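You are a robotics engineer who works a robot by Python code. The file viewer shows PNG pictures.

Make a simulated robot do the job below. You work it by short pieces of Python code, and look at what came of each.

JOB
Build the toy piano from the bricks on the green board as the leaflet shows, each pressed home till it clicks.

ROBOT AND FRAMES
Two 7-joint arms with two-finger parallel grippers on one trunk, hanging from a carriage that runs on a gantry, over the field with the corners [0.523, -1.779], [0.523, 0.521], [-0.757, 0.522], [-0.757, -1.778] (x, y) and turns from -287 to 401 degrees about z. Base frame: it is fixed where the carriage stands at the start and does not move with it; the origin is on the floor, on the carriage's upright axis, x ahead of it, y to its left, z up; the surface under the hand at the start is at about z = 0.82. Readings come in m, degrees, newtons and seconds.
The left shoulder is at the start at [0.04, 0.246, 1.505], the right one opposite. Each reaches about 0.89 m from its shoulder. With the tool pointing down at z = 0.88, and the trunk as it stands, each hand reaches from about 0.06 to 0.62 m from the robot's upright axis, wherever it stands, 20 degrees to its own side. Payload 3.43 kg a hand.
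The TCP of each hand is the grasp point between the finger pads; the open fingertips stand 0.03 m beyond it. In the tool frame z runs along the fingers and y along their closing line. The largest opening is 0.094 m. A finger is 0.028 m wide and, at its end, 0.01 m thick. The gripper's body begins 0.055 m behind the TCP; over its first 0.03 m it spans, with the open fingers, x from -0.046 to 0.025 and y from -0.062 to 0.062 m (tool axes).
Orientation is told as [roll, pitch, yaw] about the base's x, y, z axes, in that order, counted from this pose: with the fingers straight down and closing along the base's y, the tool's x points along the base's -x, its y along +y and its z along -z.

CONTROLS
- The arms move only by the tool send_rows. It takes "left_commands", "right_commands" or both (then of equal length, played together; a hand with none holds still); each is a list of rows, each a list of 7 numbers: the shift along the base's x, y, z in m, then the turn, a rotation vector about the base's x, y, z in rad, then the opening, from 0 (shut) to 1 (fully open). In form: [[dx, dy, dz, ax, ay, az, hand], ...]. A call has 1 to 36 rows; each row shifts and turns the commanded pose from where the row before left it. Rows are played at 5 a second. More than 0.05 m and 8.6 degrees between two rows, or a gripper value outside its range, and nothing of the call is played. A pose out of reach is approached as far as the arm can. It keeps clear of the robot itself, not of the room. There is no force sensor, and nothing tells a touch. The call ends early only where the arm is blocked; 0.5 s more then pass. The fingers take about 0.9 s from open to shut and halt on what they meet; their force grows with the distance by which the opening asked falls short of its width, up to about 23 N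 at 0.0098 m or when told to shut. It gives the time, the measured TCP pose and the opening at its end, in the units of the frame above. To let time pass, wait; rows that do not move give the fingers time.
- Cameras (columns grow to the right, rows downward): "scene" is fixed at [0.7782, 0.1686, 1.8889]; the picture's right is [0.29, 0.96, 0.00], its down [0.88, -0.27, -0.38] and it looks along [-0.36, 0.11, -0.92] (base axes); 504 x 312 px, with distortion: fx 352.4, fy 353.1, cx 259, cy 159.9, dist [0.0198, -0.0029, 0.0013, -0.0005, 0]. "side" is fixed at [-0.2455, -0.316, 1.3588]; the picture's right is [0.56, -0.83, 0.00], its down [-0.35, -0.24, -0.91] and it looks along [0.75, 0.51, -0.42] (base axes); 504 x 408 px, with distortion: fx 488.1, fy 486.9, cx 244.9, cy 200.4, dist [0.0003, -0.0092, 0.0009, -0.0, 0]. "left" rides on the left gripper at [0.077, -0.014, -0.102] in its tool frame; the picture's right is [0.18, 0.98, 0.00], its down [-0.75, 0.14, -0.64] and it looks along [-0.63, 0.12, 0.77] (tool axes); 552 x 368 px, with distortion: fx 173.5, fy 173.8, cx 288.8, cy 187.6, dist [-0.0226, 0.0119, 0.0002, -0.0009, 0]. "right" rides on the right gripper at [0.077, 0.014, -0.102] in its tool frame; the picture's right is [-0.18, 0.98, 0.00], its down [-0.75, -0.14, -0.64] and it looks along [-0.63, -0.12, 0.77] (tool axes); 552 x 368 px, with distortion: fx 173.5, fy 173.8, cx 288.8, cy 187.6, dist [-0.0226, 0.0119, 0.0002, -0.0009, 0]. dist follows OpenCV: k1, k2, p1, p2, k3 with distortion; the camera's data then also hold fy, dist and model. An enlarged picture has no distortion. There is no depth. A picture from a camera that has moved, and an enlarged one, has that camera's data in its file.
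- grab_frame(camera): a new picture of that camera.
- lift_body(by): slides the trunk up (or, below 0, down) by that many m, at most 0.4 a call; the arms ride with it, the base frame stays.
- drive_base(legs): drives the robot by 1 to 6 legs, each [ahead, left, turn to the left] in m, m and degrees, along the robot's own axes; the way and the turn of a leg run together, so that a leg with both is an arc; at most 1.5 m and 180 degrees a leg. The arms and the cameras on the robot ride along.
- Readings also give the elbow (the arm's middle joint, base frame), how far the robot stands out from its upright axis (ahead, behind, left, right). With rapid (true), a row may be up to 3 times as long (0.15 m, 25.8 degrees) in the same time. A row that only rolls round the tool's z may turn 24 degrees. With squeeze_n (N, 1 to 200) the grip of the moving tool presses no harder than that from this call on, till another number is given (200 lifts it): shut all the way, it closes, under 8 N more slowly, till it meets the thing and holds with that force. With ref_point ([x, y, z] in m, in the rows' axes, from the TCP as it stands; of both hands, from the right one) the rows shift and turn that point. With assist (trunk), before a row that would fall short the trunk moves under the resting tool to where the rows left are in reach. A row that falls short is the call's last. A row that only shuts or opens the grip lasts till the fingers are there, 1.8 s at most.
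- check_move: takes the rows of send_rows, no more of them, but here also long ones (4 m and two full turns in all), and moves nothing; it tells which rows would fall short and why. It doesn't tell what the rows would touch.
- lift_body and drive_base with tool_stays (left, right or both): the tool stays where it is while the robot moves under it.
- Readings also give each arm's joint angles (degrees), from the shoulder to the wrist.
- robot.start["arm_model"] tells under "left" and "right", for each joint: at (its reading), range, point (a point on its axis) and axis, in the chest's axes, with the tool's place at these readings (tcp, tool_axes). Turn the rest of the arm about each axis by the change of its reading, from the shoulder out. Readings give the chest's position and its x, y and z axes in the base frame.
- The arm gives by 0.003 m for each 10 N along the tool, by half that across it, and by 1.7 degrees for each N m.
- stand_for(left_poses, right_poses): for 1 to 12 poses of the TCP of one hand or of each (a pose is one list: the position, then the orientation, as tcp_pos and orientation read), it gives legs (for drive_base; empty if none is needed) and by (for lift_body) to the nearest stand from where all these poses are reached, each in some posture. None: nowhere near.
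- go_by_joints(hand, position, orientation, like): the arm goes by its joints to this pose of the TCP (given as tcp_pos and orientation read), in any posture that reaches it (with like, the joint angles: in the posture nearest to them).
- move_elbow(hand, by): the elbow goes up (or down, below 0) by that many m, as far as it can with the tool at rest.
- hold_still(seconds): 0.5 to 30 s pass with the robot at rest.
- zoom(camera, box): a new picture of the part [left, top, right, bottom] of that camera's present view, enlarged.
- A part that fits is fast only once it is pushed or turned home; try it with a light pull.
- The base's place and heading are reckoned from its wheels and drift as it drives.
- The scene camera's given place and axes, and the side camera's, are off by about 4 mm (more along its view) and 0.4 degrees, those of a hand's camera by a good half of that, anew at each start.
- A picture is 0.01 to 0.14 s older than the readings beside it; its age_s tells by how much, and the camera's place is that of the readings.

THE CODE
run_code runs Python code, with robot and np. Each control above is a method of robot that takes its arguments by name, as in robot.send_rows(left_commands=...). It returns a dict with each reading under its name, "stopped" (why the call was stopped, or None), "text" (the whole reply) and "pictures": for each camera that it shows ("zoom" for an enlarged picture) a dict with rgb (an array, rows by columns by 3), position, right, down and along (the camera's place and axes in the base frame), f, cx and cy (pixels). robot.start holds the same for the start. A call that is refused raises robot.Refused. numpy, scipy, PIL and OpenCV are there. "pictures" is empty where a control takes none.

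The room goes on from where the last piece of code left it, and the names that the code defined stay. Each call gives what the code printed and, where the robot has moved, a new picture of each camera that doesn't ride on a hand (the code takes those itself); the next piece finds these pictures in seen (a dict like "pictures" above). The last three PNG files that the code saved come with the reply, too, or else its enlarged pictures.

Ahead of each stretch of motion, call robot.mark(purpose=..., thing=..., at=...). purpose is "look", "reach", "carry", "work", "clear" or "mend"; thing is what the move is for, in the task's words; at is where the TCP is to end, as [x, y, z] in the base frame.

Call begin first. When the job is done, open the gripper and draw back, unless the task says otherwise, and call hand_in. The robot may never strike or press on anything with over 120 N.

Request:
begin()

```text
The code runs in /workdir/runs/start0.
time_s: 0.0
left_tcp_pos: [0.3202, 0.3826, 1.0366]
left_orientation: [-0.1, 0.0, 0.0]
left_opening: 0.0939
left_joint angles: [-12.9, -3.1, 22.0, 117.3, 8.0, -104.3, -29.9]
left_elbow: [-0.0083, 0.2362, 1.1679]
right_tcp_pos: [0.4605, 0.0496, 1.1305]
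right_orientation: [0.0, 0.0, 0.0]
right_opening: 0.0937
right_joint angles: [23.6, -10.5, -40.3, 87.5, 19.5, -113.3, 22.8]
right_elbow: [0.1922, -0.1643, 1.2105]
trunk travel left (down, up): [-0.738, 0.043]
robot x, y, heading: [-0.0031, 0.0035, 0.2]
stands out: [0.511, 0.094, 0.444, 0.313]
chest position: [0.0002, -0.0003, 1.5039]
chest axes: [[1.0, 0.0, 0.0], [0.0, 1.0, 0.0], [0.0, 0.0, 1.0]]
at 0 s; pictures: scene, side
```

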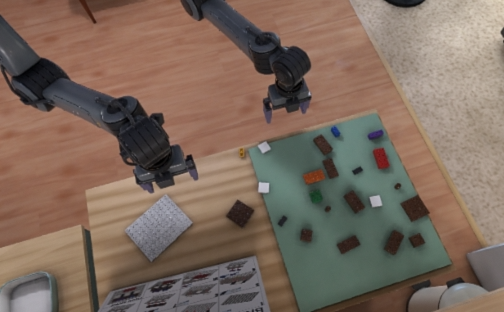

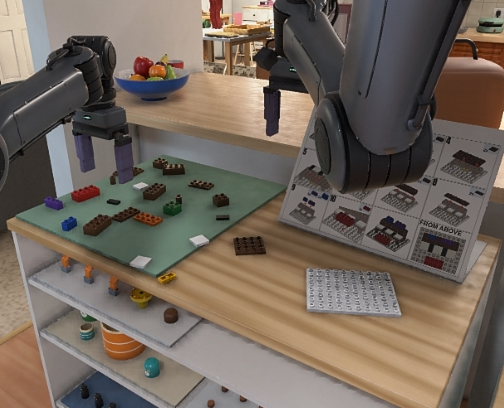

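```python
import json
print(robot.start.keys())
print(robot.start['arm_model'])
from PIL import Image
def save(p,name,scale=1):
    im=Image.fromarray(p['rgb'])
    if scale!=1: im=im.resize((int(im.width*scale),int(im.height*scale)),Image.LANCZOS)
    im.save(name)
z=robot.zoom(camera='side',box=[270,110,504,290]); p=z['pictures']['zoom']; print(p['rgb'].shape,{k:v for k,v in p.items() if k!='rgb'}); save(p,'a.png')
z=robot.zoom(camera='scene',box=[90,240,280,312]); p=z['pictures']['zoom']; print(p['rgb'].shape); save(p,'b.png')
z=robot.zoom(camera='scene',box=[220,100,460,312]); p=z['pictures']['zoom']; print(p['rgb'].shape); save(p,'c.png')
```

```text
dict_keys(['stopped', 'text', 'time_s', 'left_tcp_pos', 'left_orientation', 'left_opening', 'left_joint angles', 'left_elbow', 'right_tcp_pos', 'right_orientation', 'right_opening', 'right_joint angles', 'right_elbow', 'trunk travel left (down, up)', 'robot x, y, heading', 'stands out', 'chest position', 'chest axes', 'pictures', 'arm_model'])
{'left': {'at': [-12.88, -3.12, 22.03, 117.29, 7.99, -104.32, -29.9], 'range': [[-66.0, 170.0], [-23.0, 147.0], [-147.0, 147.0], [2.0, 144.0], [-84.0, 84.0], [-115.0, 115.0], [-172.0, 172.0]], 'point': [[0.04, 0.1732, 0.0], [0.04, 0.2462, 0.0], [0.0174, 0.2406, -0.0989], [-0.0073, 0.2394, -0.3368], [0.2544, 0.3446, -0.2978], [0.3201, 0.3823, -0.2785], [0.3201, 0.3823, -0.3335]], 'axis': [[0.0, -1.0, 0.0], [0.9748, 0.0, -0.223], [0.2226, 0.0545, 0.9734], [0.3769, -0.9256, -0.0344], [-0.2143, -0.1233, 0.9689], [0.4985, -0.8669, 0.0], [0.0001, 0.0, 1.0]], 'slides': [False, False, False, False, False, False, False], 'tcp': [0.3201, 0.3823, -0.4685], 'tool_axes': [[-1.0, -0.0001, 0.0001], [-0.0001, 1.0, 0.0], [-0.0001, 0.0, -1.0]]}, 'right': {'at': [23.61, -10.48, -40.29, 87.48, 19.47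, -113.31, 22.84], 'range': [[-66.0, 170.0], [-23.0, 147.0], [-147.0, 147.0], [2.0, 144.0], [-84.0, 84.0], [-115.0, 115.0], [-172.0, 172.0]], 'point': [[0.04, -0.1732, 0.0], [0.04, -0.2462, 0.0], [0.08, -0.2277, -0.0916], [0.1938, -0.1647, -0.2923], [0.3944, 0.0222, -0.2154], [0.4606, 0.0501, -0.1844], [0.4606, 0.0501, -0.2394]], 'axis': [[0.0, -1.0, 0.0], [-0.9163, 0.0, -0.4006], [0.3939, 0.1819, -0.901], [0.6481, -0.75, 0.1319], [0.3648, 0.1538, -0.9183], [0.3883, -0.9215, 0.0], [0.0001, 0.0001, -1.0]], 'slides': [False, False, False, False, False, False, False], 'tcp': [0.4606, 0.0501, -0.3744], 'tool_axes': [[-1.0, -0.0001, -0.0001], [-0.0001, 1.0, 0.0001], [0.0001, 0.0001, -1.0]]}}
(408, 504, 3) {'position': array([-0.2455, -0.316 ,  1.3588]), 'right': array([ 0.5576, -0.8301,  0.    ]), 'down': array([-0.3517, -0.2362, -0.9058]), 'along': array([ 0.7519,  0.505 , -0.4237]), 'f': 1050.0, 'cx': -54.1, 'cy': 205.2, 'age_s': 0.048}
(313, 504, 3)
(313, 504, 3)
at 0 s; pictures: a.png, b.png, c.png
```

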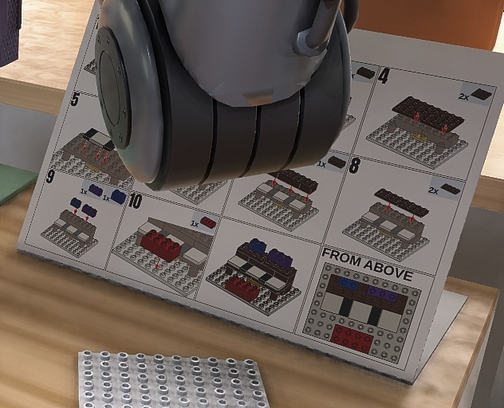

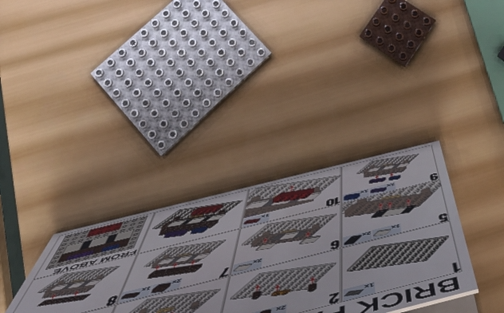

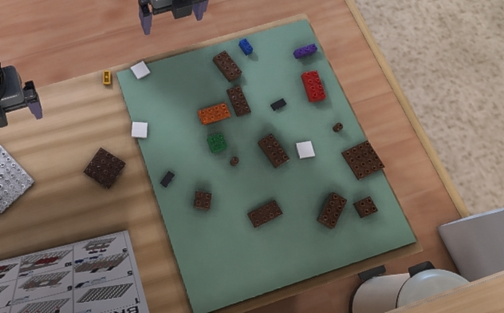

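```python
for c in ['left','right']:
    g=robot.grab_frame(camera=c); p=g['pictures'][c]; print({k:v for k,v in p.items() if k!='rgb'}); save(p,c+'.png',2)
print(g['text'])
```

```text
{'position': array([0.2429, 0.3684, 1.1387]), 'right': array([-1.825e-01,  9.832e-01, -3.000e-04]), 'down': array([0.7546, 0.1403, 0.641 ]), 'along': array([ 0.6303,  0.1167, -0.7675]), 'f': 173.5, 'cx': 288.8, 'cy': 187.6, 'fy': 173.8, 'dist': array([-0.0226,  0.0119,  0.0002, -0.0009,  0.    ]), 'model': 'radial', 'age_s': 0.045}
{'position': array([0.3844, 0.0646, 1.2322]), 'right': array([ 1.829e-01,  9.831e-01, -4.000e-04]), 'down': array([ 0.754 , -0.14  ,  0.6417]), 'along': array([ 0.6309, -0.1177, -0.7669]), 'f': 173.5, 'cx': 288.8, 'cy': 187.6, 'fy': 173.8, 'dist': array([-0.0226,  0.0119,  0.0002, -0.0009,  0.    ]), 'model': 'radial', 'age_s': 0.042}
taken
at 0 s; pictures: left.png, right.png
```

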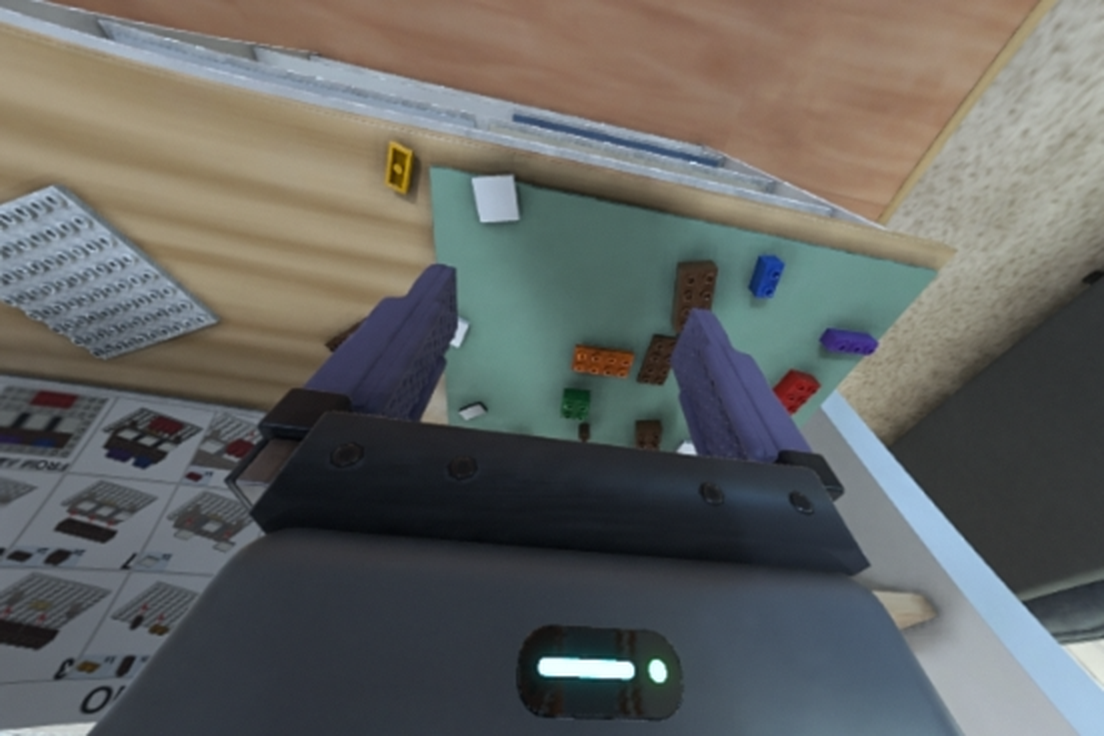

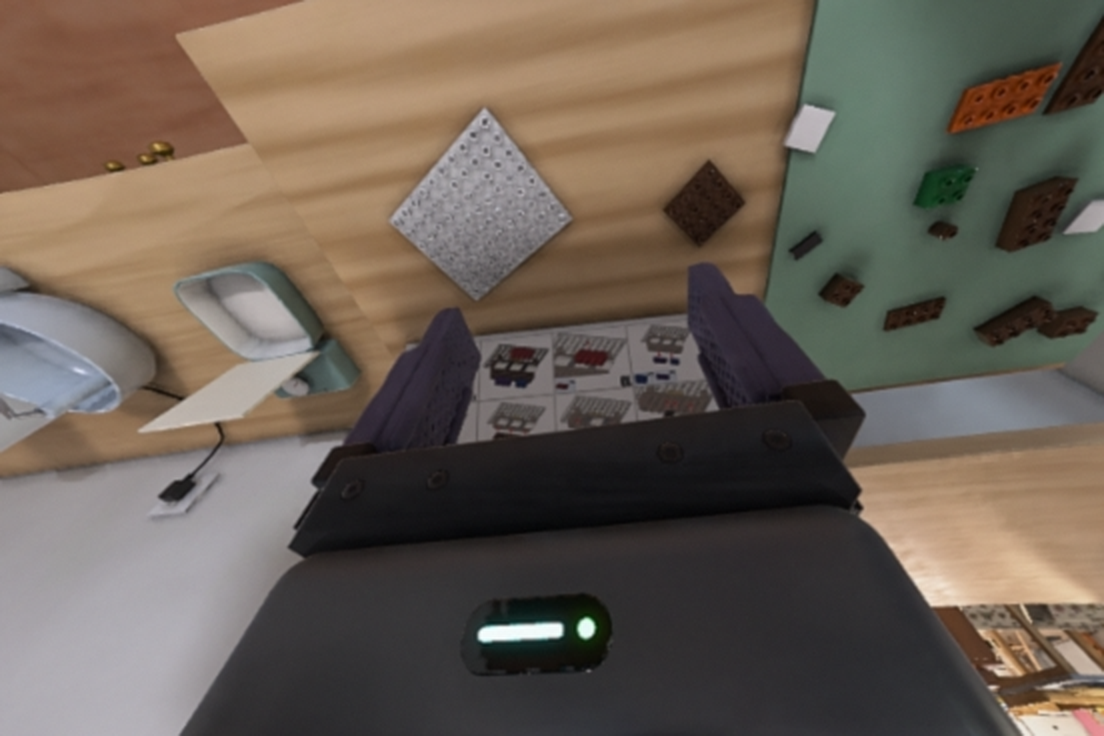

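```python
def zm(cam,box):
    return robot.zoom(camera=cam,box=[float(b) for b in box])['pictures']['zoom']
def mosaic(ims,name,cols=2,scale=1):
    ims=[Image.fromarray(i) if isinstance(i,np.ndarray) else i for i in ims]
    w=max(i.width for i in ims);h=max(i.height for i in ims)
    rows=(len(ims)+cols-1)//cols
    M=Image.new('RGB',(w*cols,h*rows))
    for k,i in enumerate(ims): M.paste(i,((k%cols)*w,(k//cols)*h))
    if scale!=1: M=M.resize((int(M.width*scale),int(M.height*scale)),Image.LANCZOS)
    M.save(name)
ims=[zm('side',b)['rgb'] for b in ([420,125,504,193],[420,170,504,238],[400,215,484,283],[355,200,439,268])]
mosaic(ims,'a.png',2,1.5)
ims=[zm('side',b)['rgb'] for b in ([310,190,394,258],[270,175,354,243],[280,140,364,208],[365,165,449,233])]
mosaic(ims,'b.png',2,1.5)
ims=[zm('scene',b)['rgb'][::-1,::-1] for b in ([190,255,274,312],[140,260,224,312],[95,260,179,312],[200,255,274,300])]
mosaic(ims,'c.png',2,1.5)
```

```text
at 0 s; pictures: a.png, b.png, c.png
```

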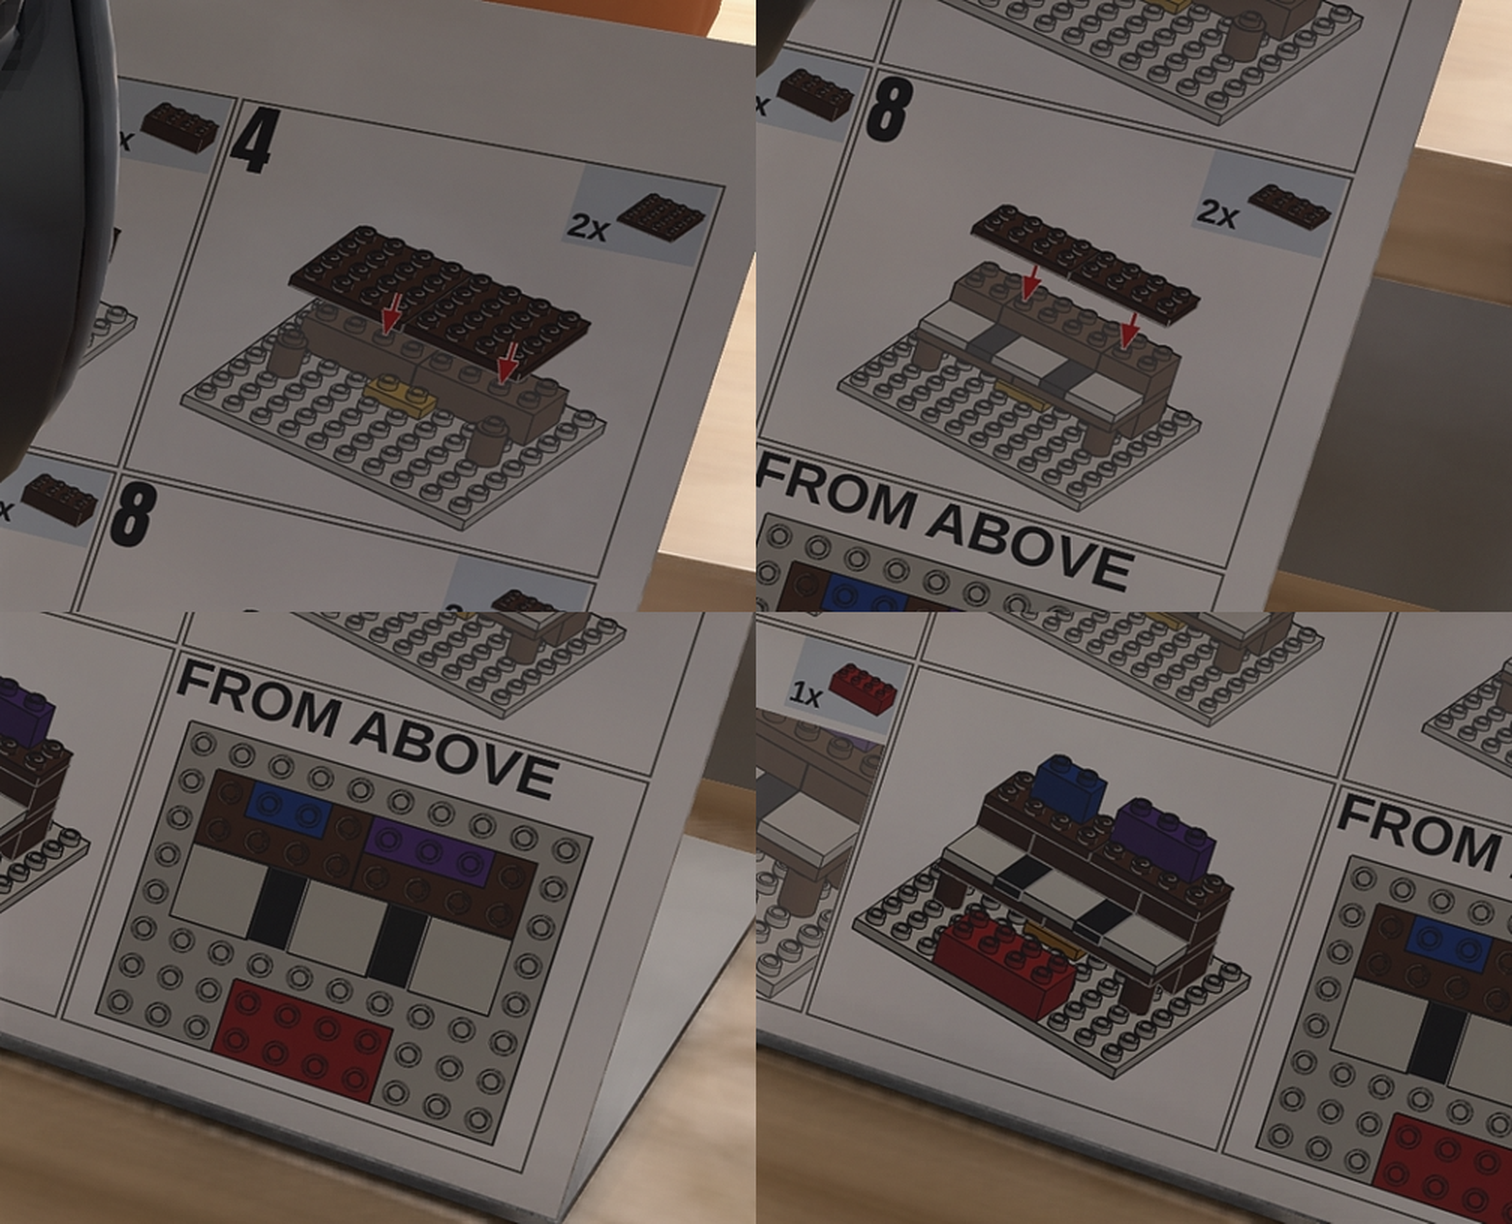

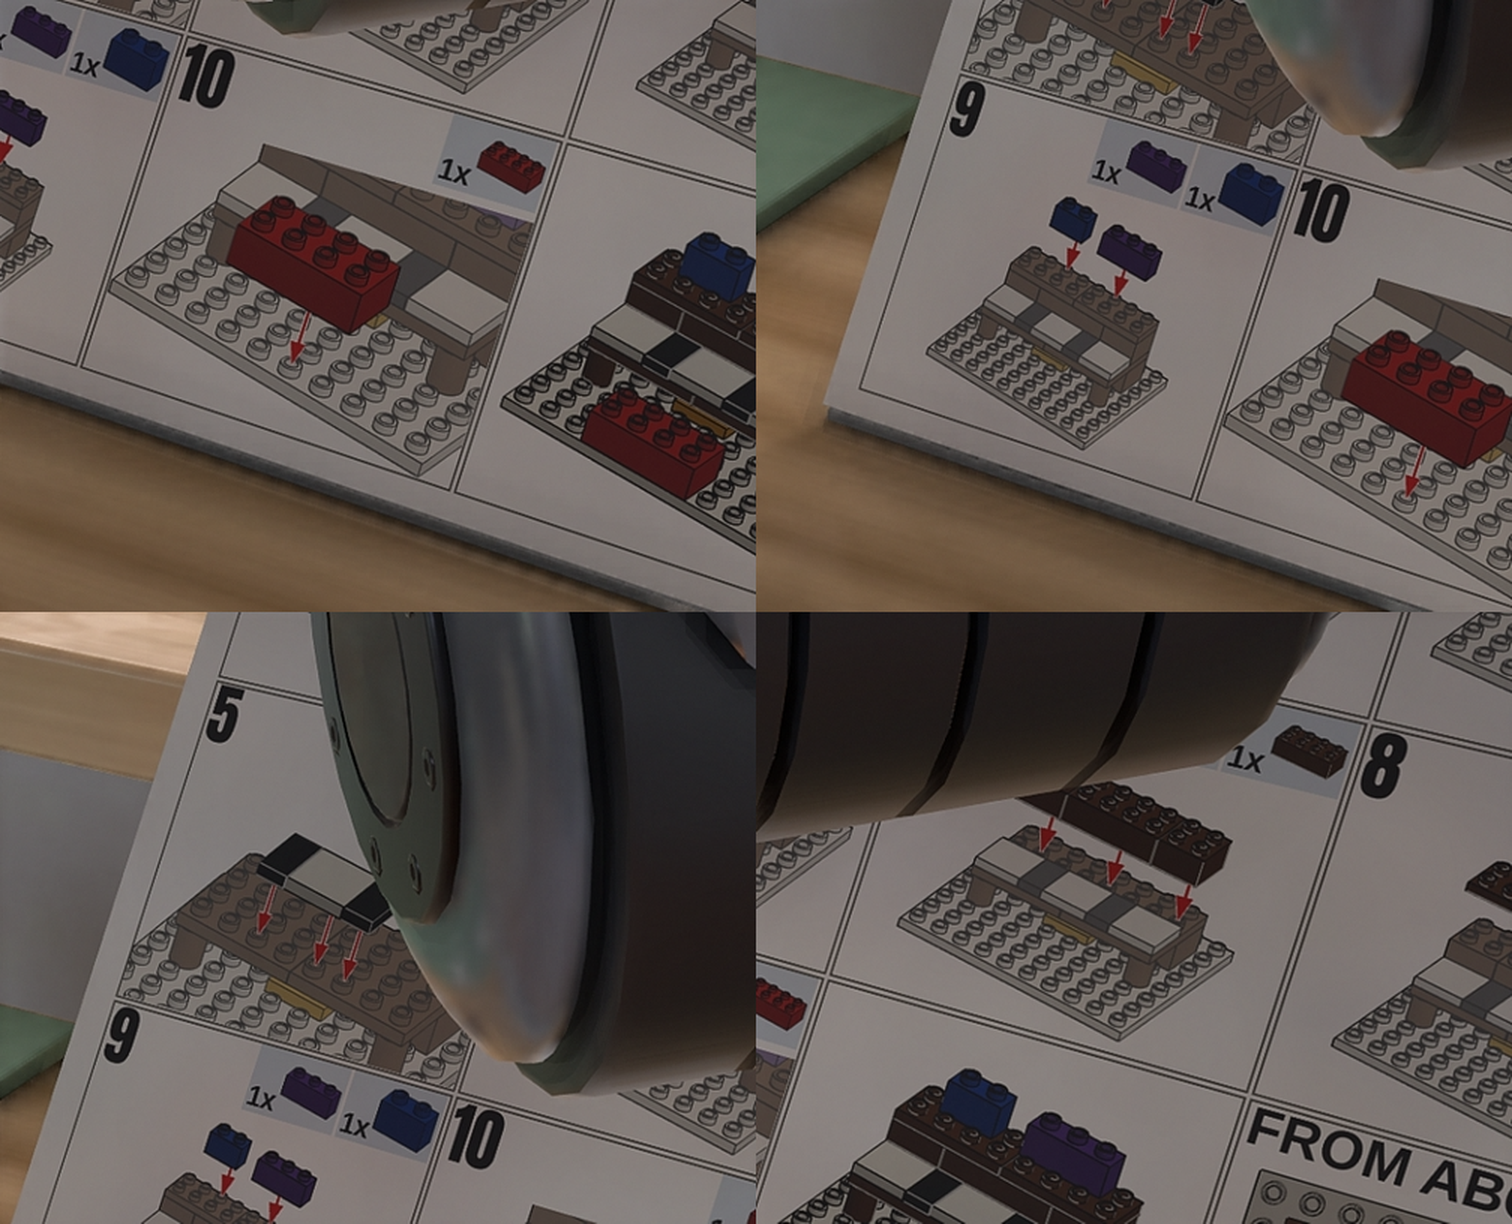

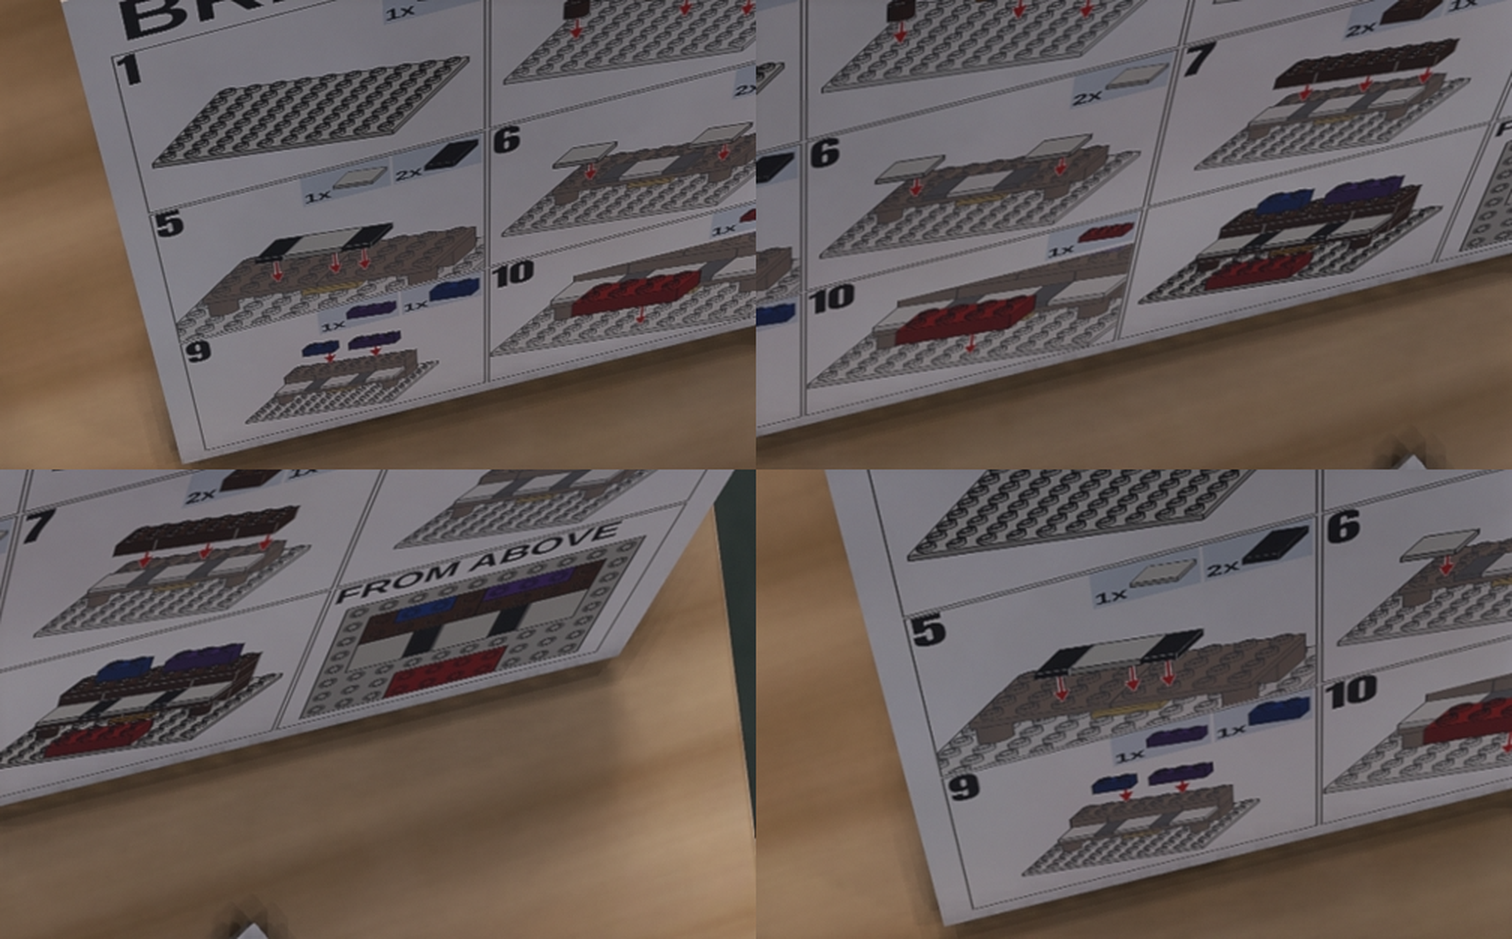

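```python
ims=[zm('left',b)['rgb'][::-1,::-1] for b in ([0,270,110,343],[0,230,110,303],[40,280,132,341],[0,280,92,341])]
mosaic(ims,'a.png',2,1.4)
ims=[zm('scene',b)['rgb'] for b in ([230,135,314,187],[305,120,389,172],[250,175,334,227],[330,160,414,212],[270,210,354,262],[355,195,439,257])]
mosaic(ims,'b.png',2,1.4)
ims=[zm('side',b)['rgb'] for b in ([30,175,114,243],[95,150,179,218],[150,150,234,218],[120,220,204,288],[190,210,274,278],[90,190,174,258])]
mosaic(ims,'c.png',3,1.1)
```

```text
at 0 s; pictures: a.png, b.png, c.png
```

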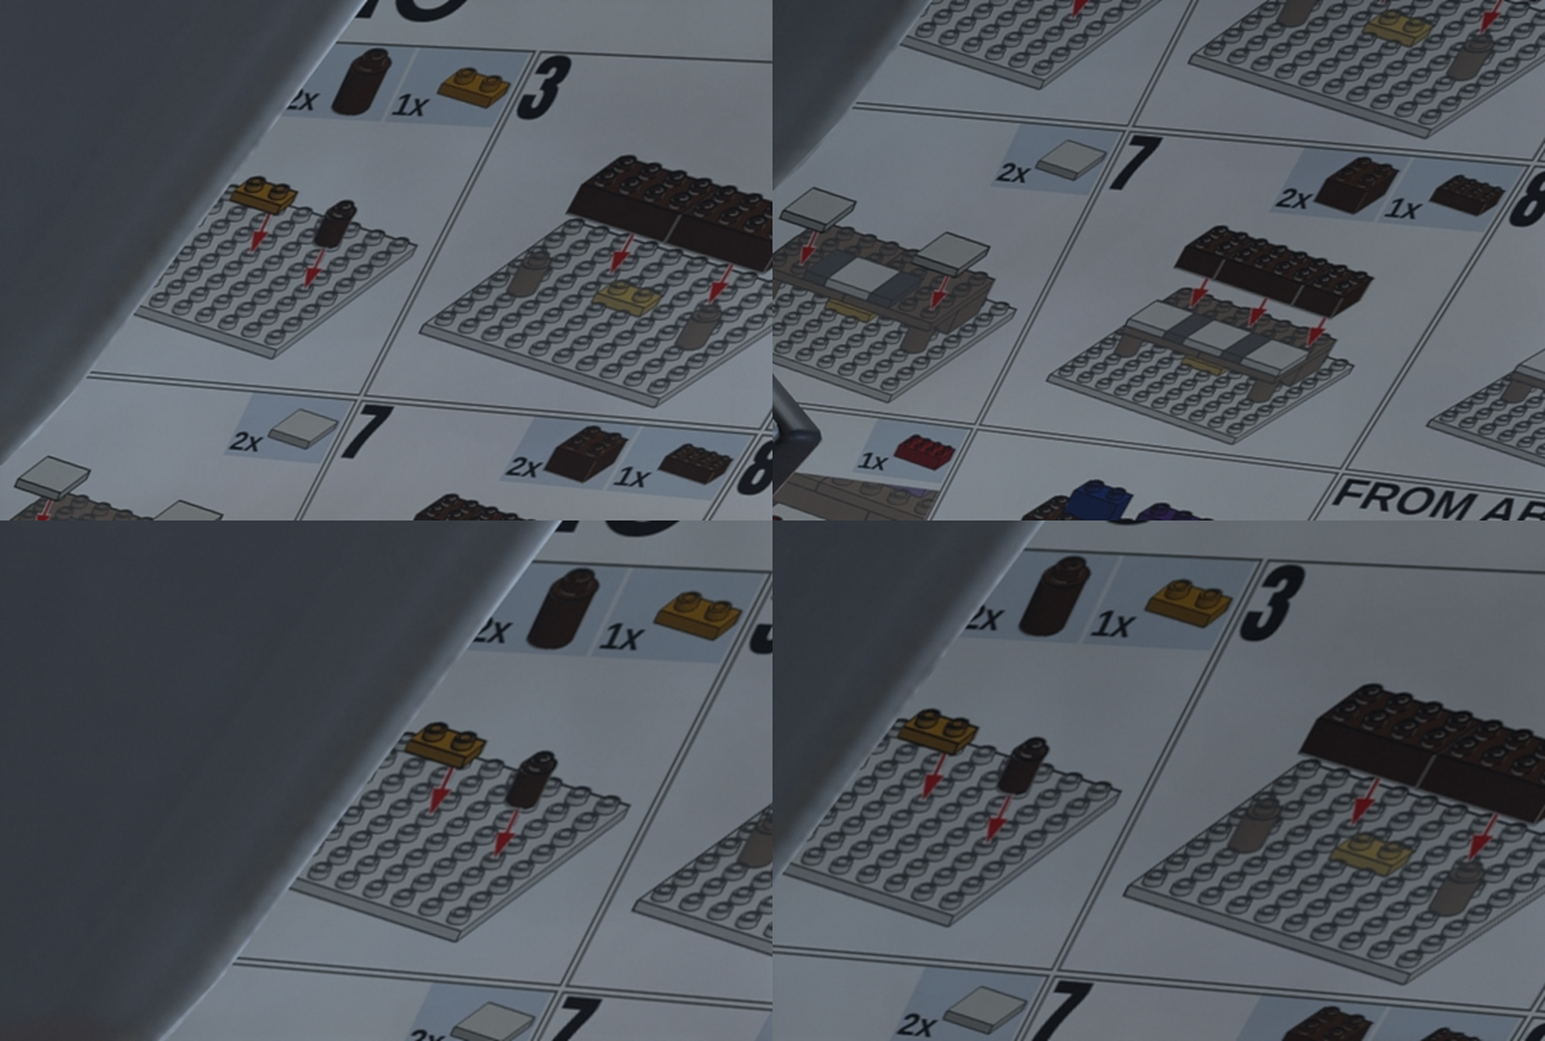

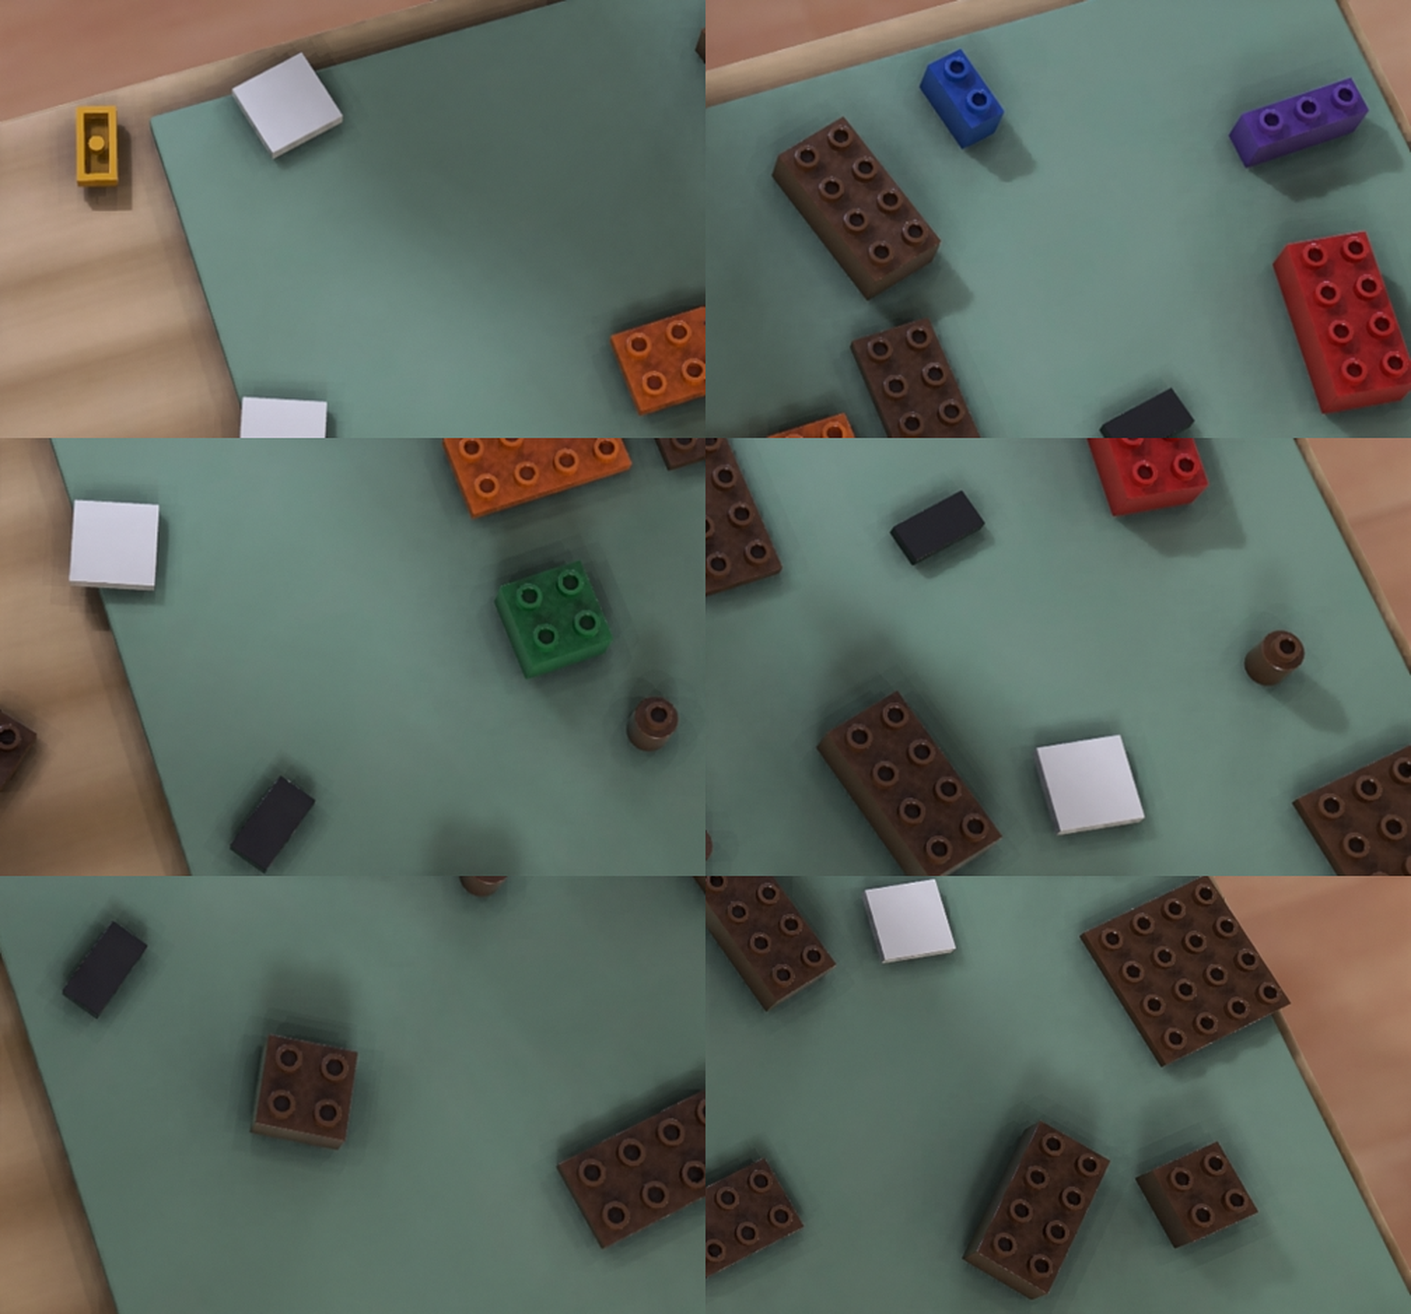

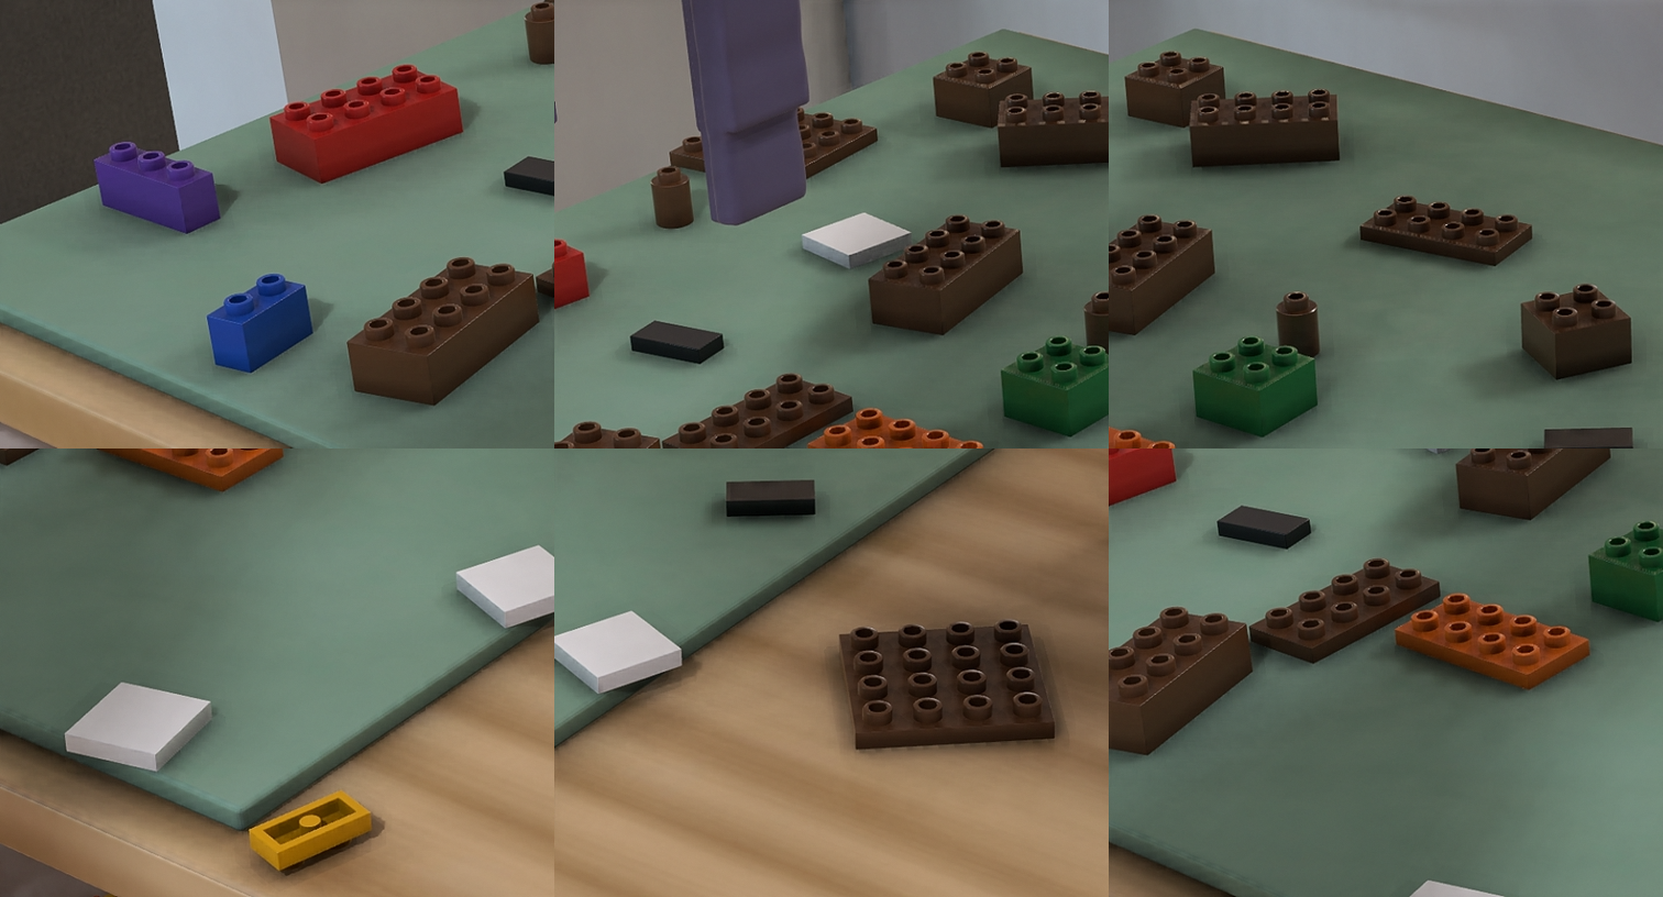

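```python
import cv2
from scipy.spatial.transform import Rotation as Rot
from scipy.optimize import least_squares
np.set_printoptions(precision=4,suppress=True,linewidth=160)
def camR(p):
    R=np.array([p['right'],p['down'],p['along']],float).T
    U,_,Vt=np.linalg.svd(R); return U@Vt
def proj(p,X):
    X=np.atleast_2d(X); c=(X-p['position'])@camR(p)
    x=c[:,0]/c[:,2]; y=c[:,1]/c[:,2]
    if 'dist' in p and p['dist'] is not None:
        k1,k2,p1,p2,k3=p['dist']; r2=x*x+y*y; d=1+k1*r2+k2*r2*r2+k3*r2**3
        x,y=x*d+2*p1*x*y+p2*(r2+2*x*x), y*d+p1*(r2+2*y*y)+2*p2*x*y
    return np.c_[p['f']*x+p['cx'],p.get('fy',p['f'])*y+p['cy']]
def ray(p,uv):
    uv=np.atleast_2d(np.array(uv,float))
    x=(uv[:,0]-p['cx'])/p['f']; y=(uv[:,1]-p['cy'])/p.get('fy',p['f'])
    if 'dist' in p and p['dist'] is not None:
        q=cv2.undistortPoints(np.c_[x,y].reshape(-1,1,2),np.eye(3),np.array(p['dist'],float)).reshape(-1,2); x,y=q.T
    d=np.c_[x,y,np.ones(len(x))]@camR(p).T
    return d/np.linalg.norm(d,axis=1)[:,None]
def onz(p,uv,z):
    d=ray(p,uv); t=(z-p['position'][2])/d[:,2]; return p['position']+d*t[:,None]
def tri(obs):
    A=np.zeros((3,3));b=np.zeros(3)
    for p,uv in obs:
        d=ray(p,uv)[0]; M=np.eye(3)-np.outer(d,d); A+=M; b+=M@p['position']
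    return np.linalg.solve(A,b)
S0=robot.start['pictures']['scene']; D0=robot.start['pictures']['side']
L0=robot.grab_frame(camera='left')['pictures']['left']; R0=robot.grab_frame(camera='right')['pictures']['right']
zs=zm('scene',[118,188,202,266]); zd=zm('side',[298,255,410,330]); zr=zm('right',[188,48,292,156]); zl=zm('left',[0,85,115,185])
for q in (zs,zd,zr,zl): print(q['f'],q['cx'],q['cy'],q['rgb'].shape,q.keys())
mosaic([zs['rgb'],zd['rgb'],zr['rgb'],zl['rgb']],'a.png',2,1.5)
```

```text
1418.6 649.0 -112.3 (313, 504, 3) dict_keys(['position', 'right', 'down', 'along', 'f', 'cx', 'cy', 'age_s', 'rgb'])
2197.6 -239.2 -211.3 (408, 504, 3) dict_keys(['position', 'right', 'down', 'along', 'f', 'cx', 'cy', 'age_s', 'rgb'])
591.2 443.3 479.7 (372, 552, 3) dict_keys(['position', 'right', 'down', 'along', 'f', 'cx', 'cy', 'age_s', 'rgb'])
642.3 1043.6 381.9 (372, 552, 3) dict_keys(['position', 'right', 'down', 'along', 'f', 'cx', 'cy', 'age_s', 'rgb'])
at 0 s; pictures: a.png
```

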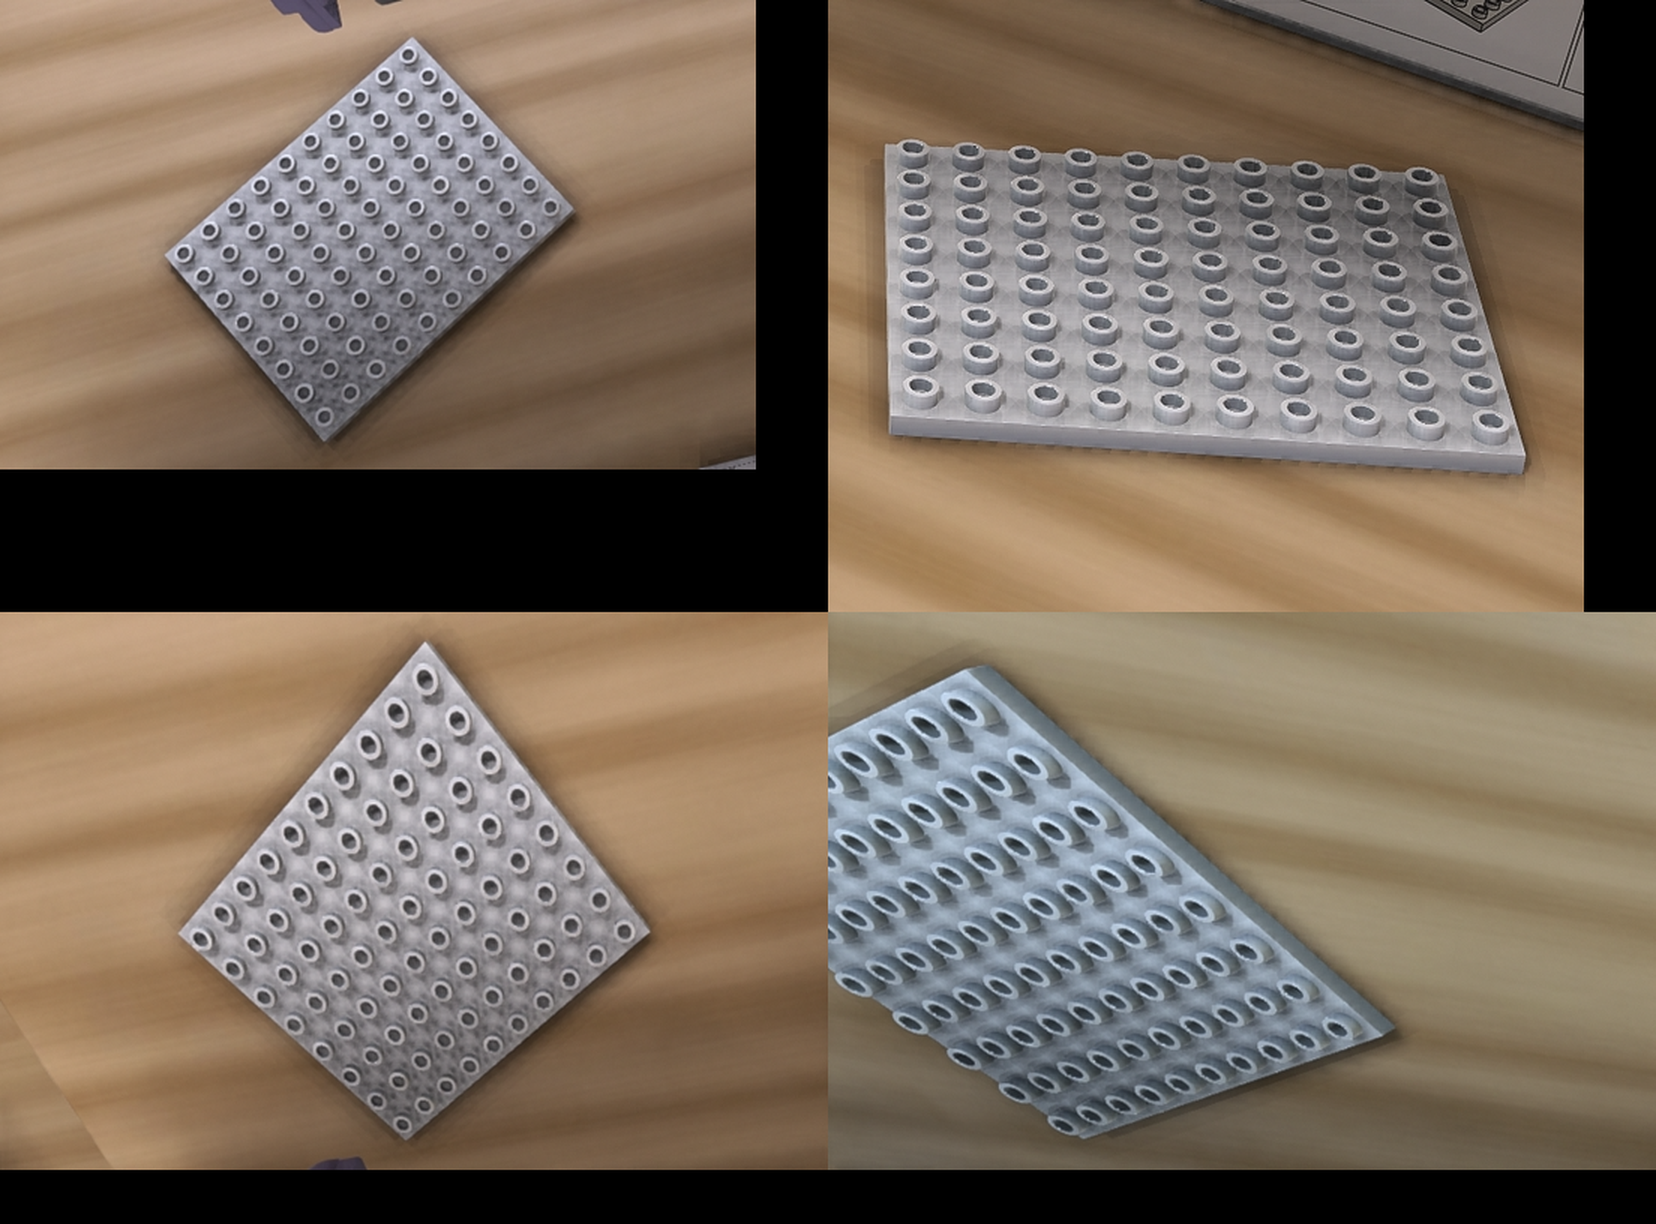

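```python
def m2(u,v,k): return [u/1.5-552*(k%2), v/1.5-408*(k//2)]
A=tri([(zs,m2(408,55,0)),(zd,m2(920,385,1)),(zr,m2(425,679,2)),(zl,m2(963,708,3))])
B=tri([(zs,m2(551,207,0)),(zd,m2(912,148,1)),(zr,m2(624,931,2)),(zl,m2(1337,1027,3))])
C=tri([(zs,m2(324,416,0)),(zd,m2(1421,176,1)),(zr,m2(402,1124,2)),(zl,m2(1062,1124,3))])
D=tri([(zs,m2(184,253,0)),(zd,m2(1491,420,1)),(zr,m2(201,939,2))])
print(A,B,C,D)
print(np.linalg.norm(A-B)/7,np.linalg.norm(C-D)/7,np.linalg.norm(A-D)/9,np.linalg.norm(B-C)/9)
print(np.degrees(np.arctan2(*(B-A)[1::-1])),np.degrees(np.arctan2(*(C-D)[1::-1])),np.degrees(np.arctan2(*(A-D)[1::-1])))
for k,q in enumerate((zs,zd,zr,zl)):
    print(proj(q,[A,B,C,D])*1.5+np.array([552*(k%2),408*(k//2)])*1.5)
for n,uv in dict(yel=(242,153),w1=(264,147),w2=(264,187),p44a=(240,213),blk1=(283,220),b22a=(306,235),p24a=(348,244),b24c=(395,241),b22b=(417,240),p44b=(415,208),w3=(376,201),b24b=(354,202),r1=(327,209),r2=(398,186),blk2=(357,170),red=(381,158),pur=(375,134),blue=(336,131),b24a=(323,145),p24b=(330,167),g1=(248,150),g2=(378,113),g3=(452,264),g4=(300,310)).items():
    print(n,onz(S0,uv,0.835)[0])
```

```text
[ 0.3935 -0.0245  0.8344] [0.492  0.028  0.8339] [ 0.5594 -0.0986  0.8341] [ 0.4631 -0.1503  0.8326]
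0.015935676225979613 0.015619475425000992 0.0159733479169787 0.01594078645790439
28.06710933260151 28.205825593896794 118.9324911487504
[[397.4358  51.8101]
 [538.8289 204.4409]
 [311.4289 412.5389]
 [174.952  252.8493]]
[[ 912.5368  386.393 ]
 [ 904.7737  150.6539]
 [1412.8746  178.3558]
 [1480.4286  422.4607]]
[[ 428.285   680.3849]
 [ 627.0493  933.7175]
 [ 403.3909 1126.2566]
 [ 207.5771  943.1045]]
[[ 983.1349  719.5334]
 [1350.9366 1033.3515]
 [1078.8522 1129.0274]
 [ 701.2821  868.4261]]
yel [0.3229 0.2483 0.835 ]
w1 [0.3232 0.3233 0.835 ]
w2 [0.4545 0.2828 0.835 ]
p44a [0.5124 0.1885 0.835 ]
blk1 [0.5707 0.3071 0.835 ]
b22a [0.633  0.3583 0.835 ]
p24a [0.6932 0.4676 0.835 ]
b24c [0.7246 0.6032 0.835 ]
b22b [0.7404 0.6663 0.835 ]
p44b [0.6514 0.7044 0.835 ]
w3 [0.5972 0.5999 0.835 ]
b24b [0.5807 0.5339 0.835 ]
r1 [0.5774 0.4464 0.835 ]
r2 [0.5724 0.6855 0.835 ]
blk2 [0.486  0.5839 0.835 ]
red [0.47   0.6743 0.835 ]
pur [0.3848 0.6912 0.835 ]
blue [0.3368 0.5712 0.835 ]
b24a [0.3725 0.5113 0.835 ]
p24b [0.4516 0.5052 0.835 ]
g1 [0.3183 0.27   0.835 ]
g2 [0.3142 0.7337 0.835 ]
g3 [0.8302 0.7309 0.835 ]
g4 [0.8198 0.2735 0.835 ]
at 0 s; pictures: none, as the robot has not moved
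```

```python
z4=zm('side',[435,142,497,192]); print(z4['f'])
save(z4,'a.png',3)
z3=zm('left',[0,280,70,326]); print(z3['f'])
Image.fromarray(z3['rgb'][::-1,::-1]).resize((552*3,372*3),Image.LANCZOS).save('b.png')
```

```text
3957.4
1351.7
at 0 s; pictures: a.png, b.png
```

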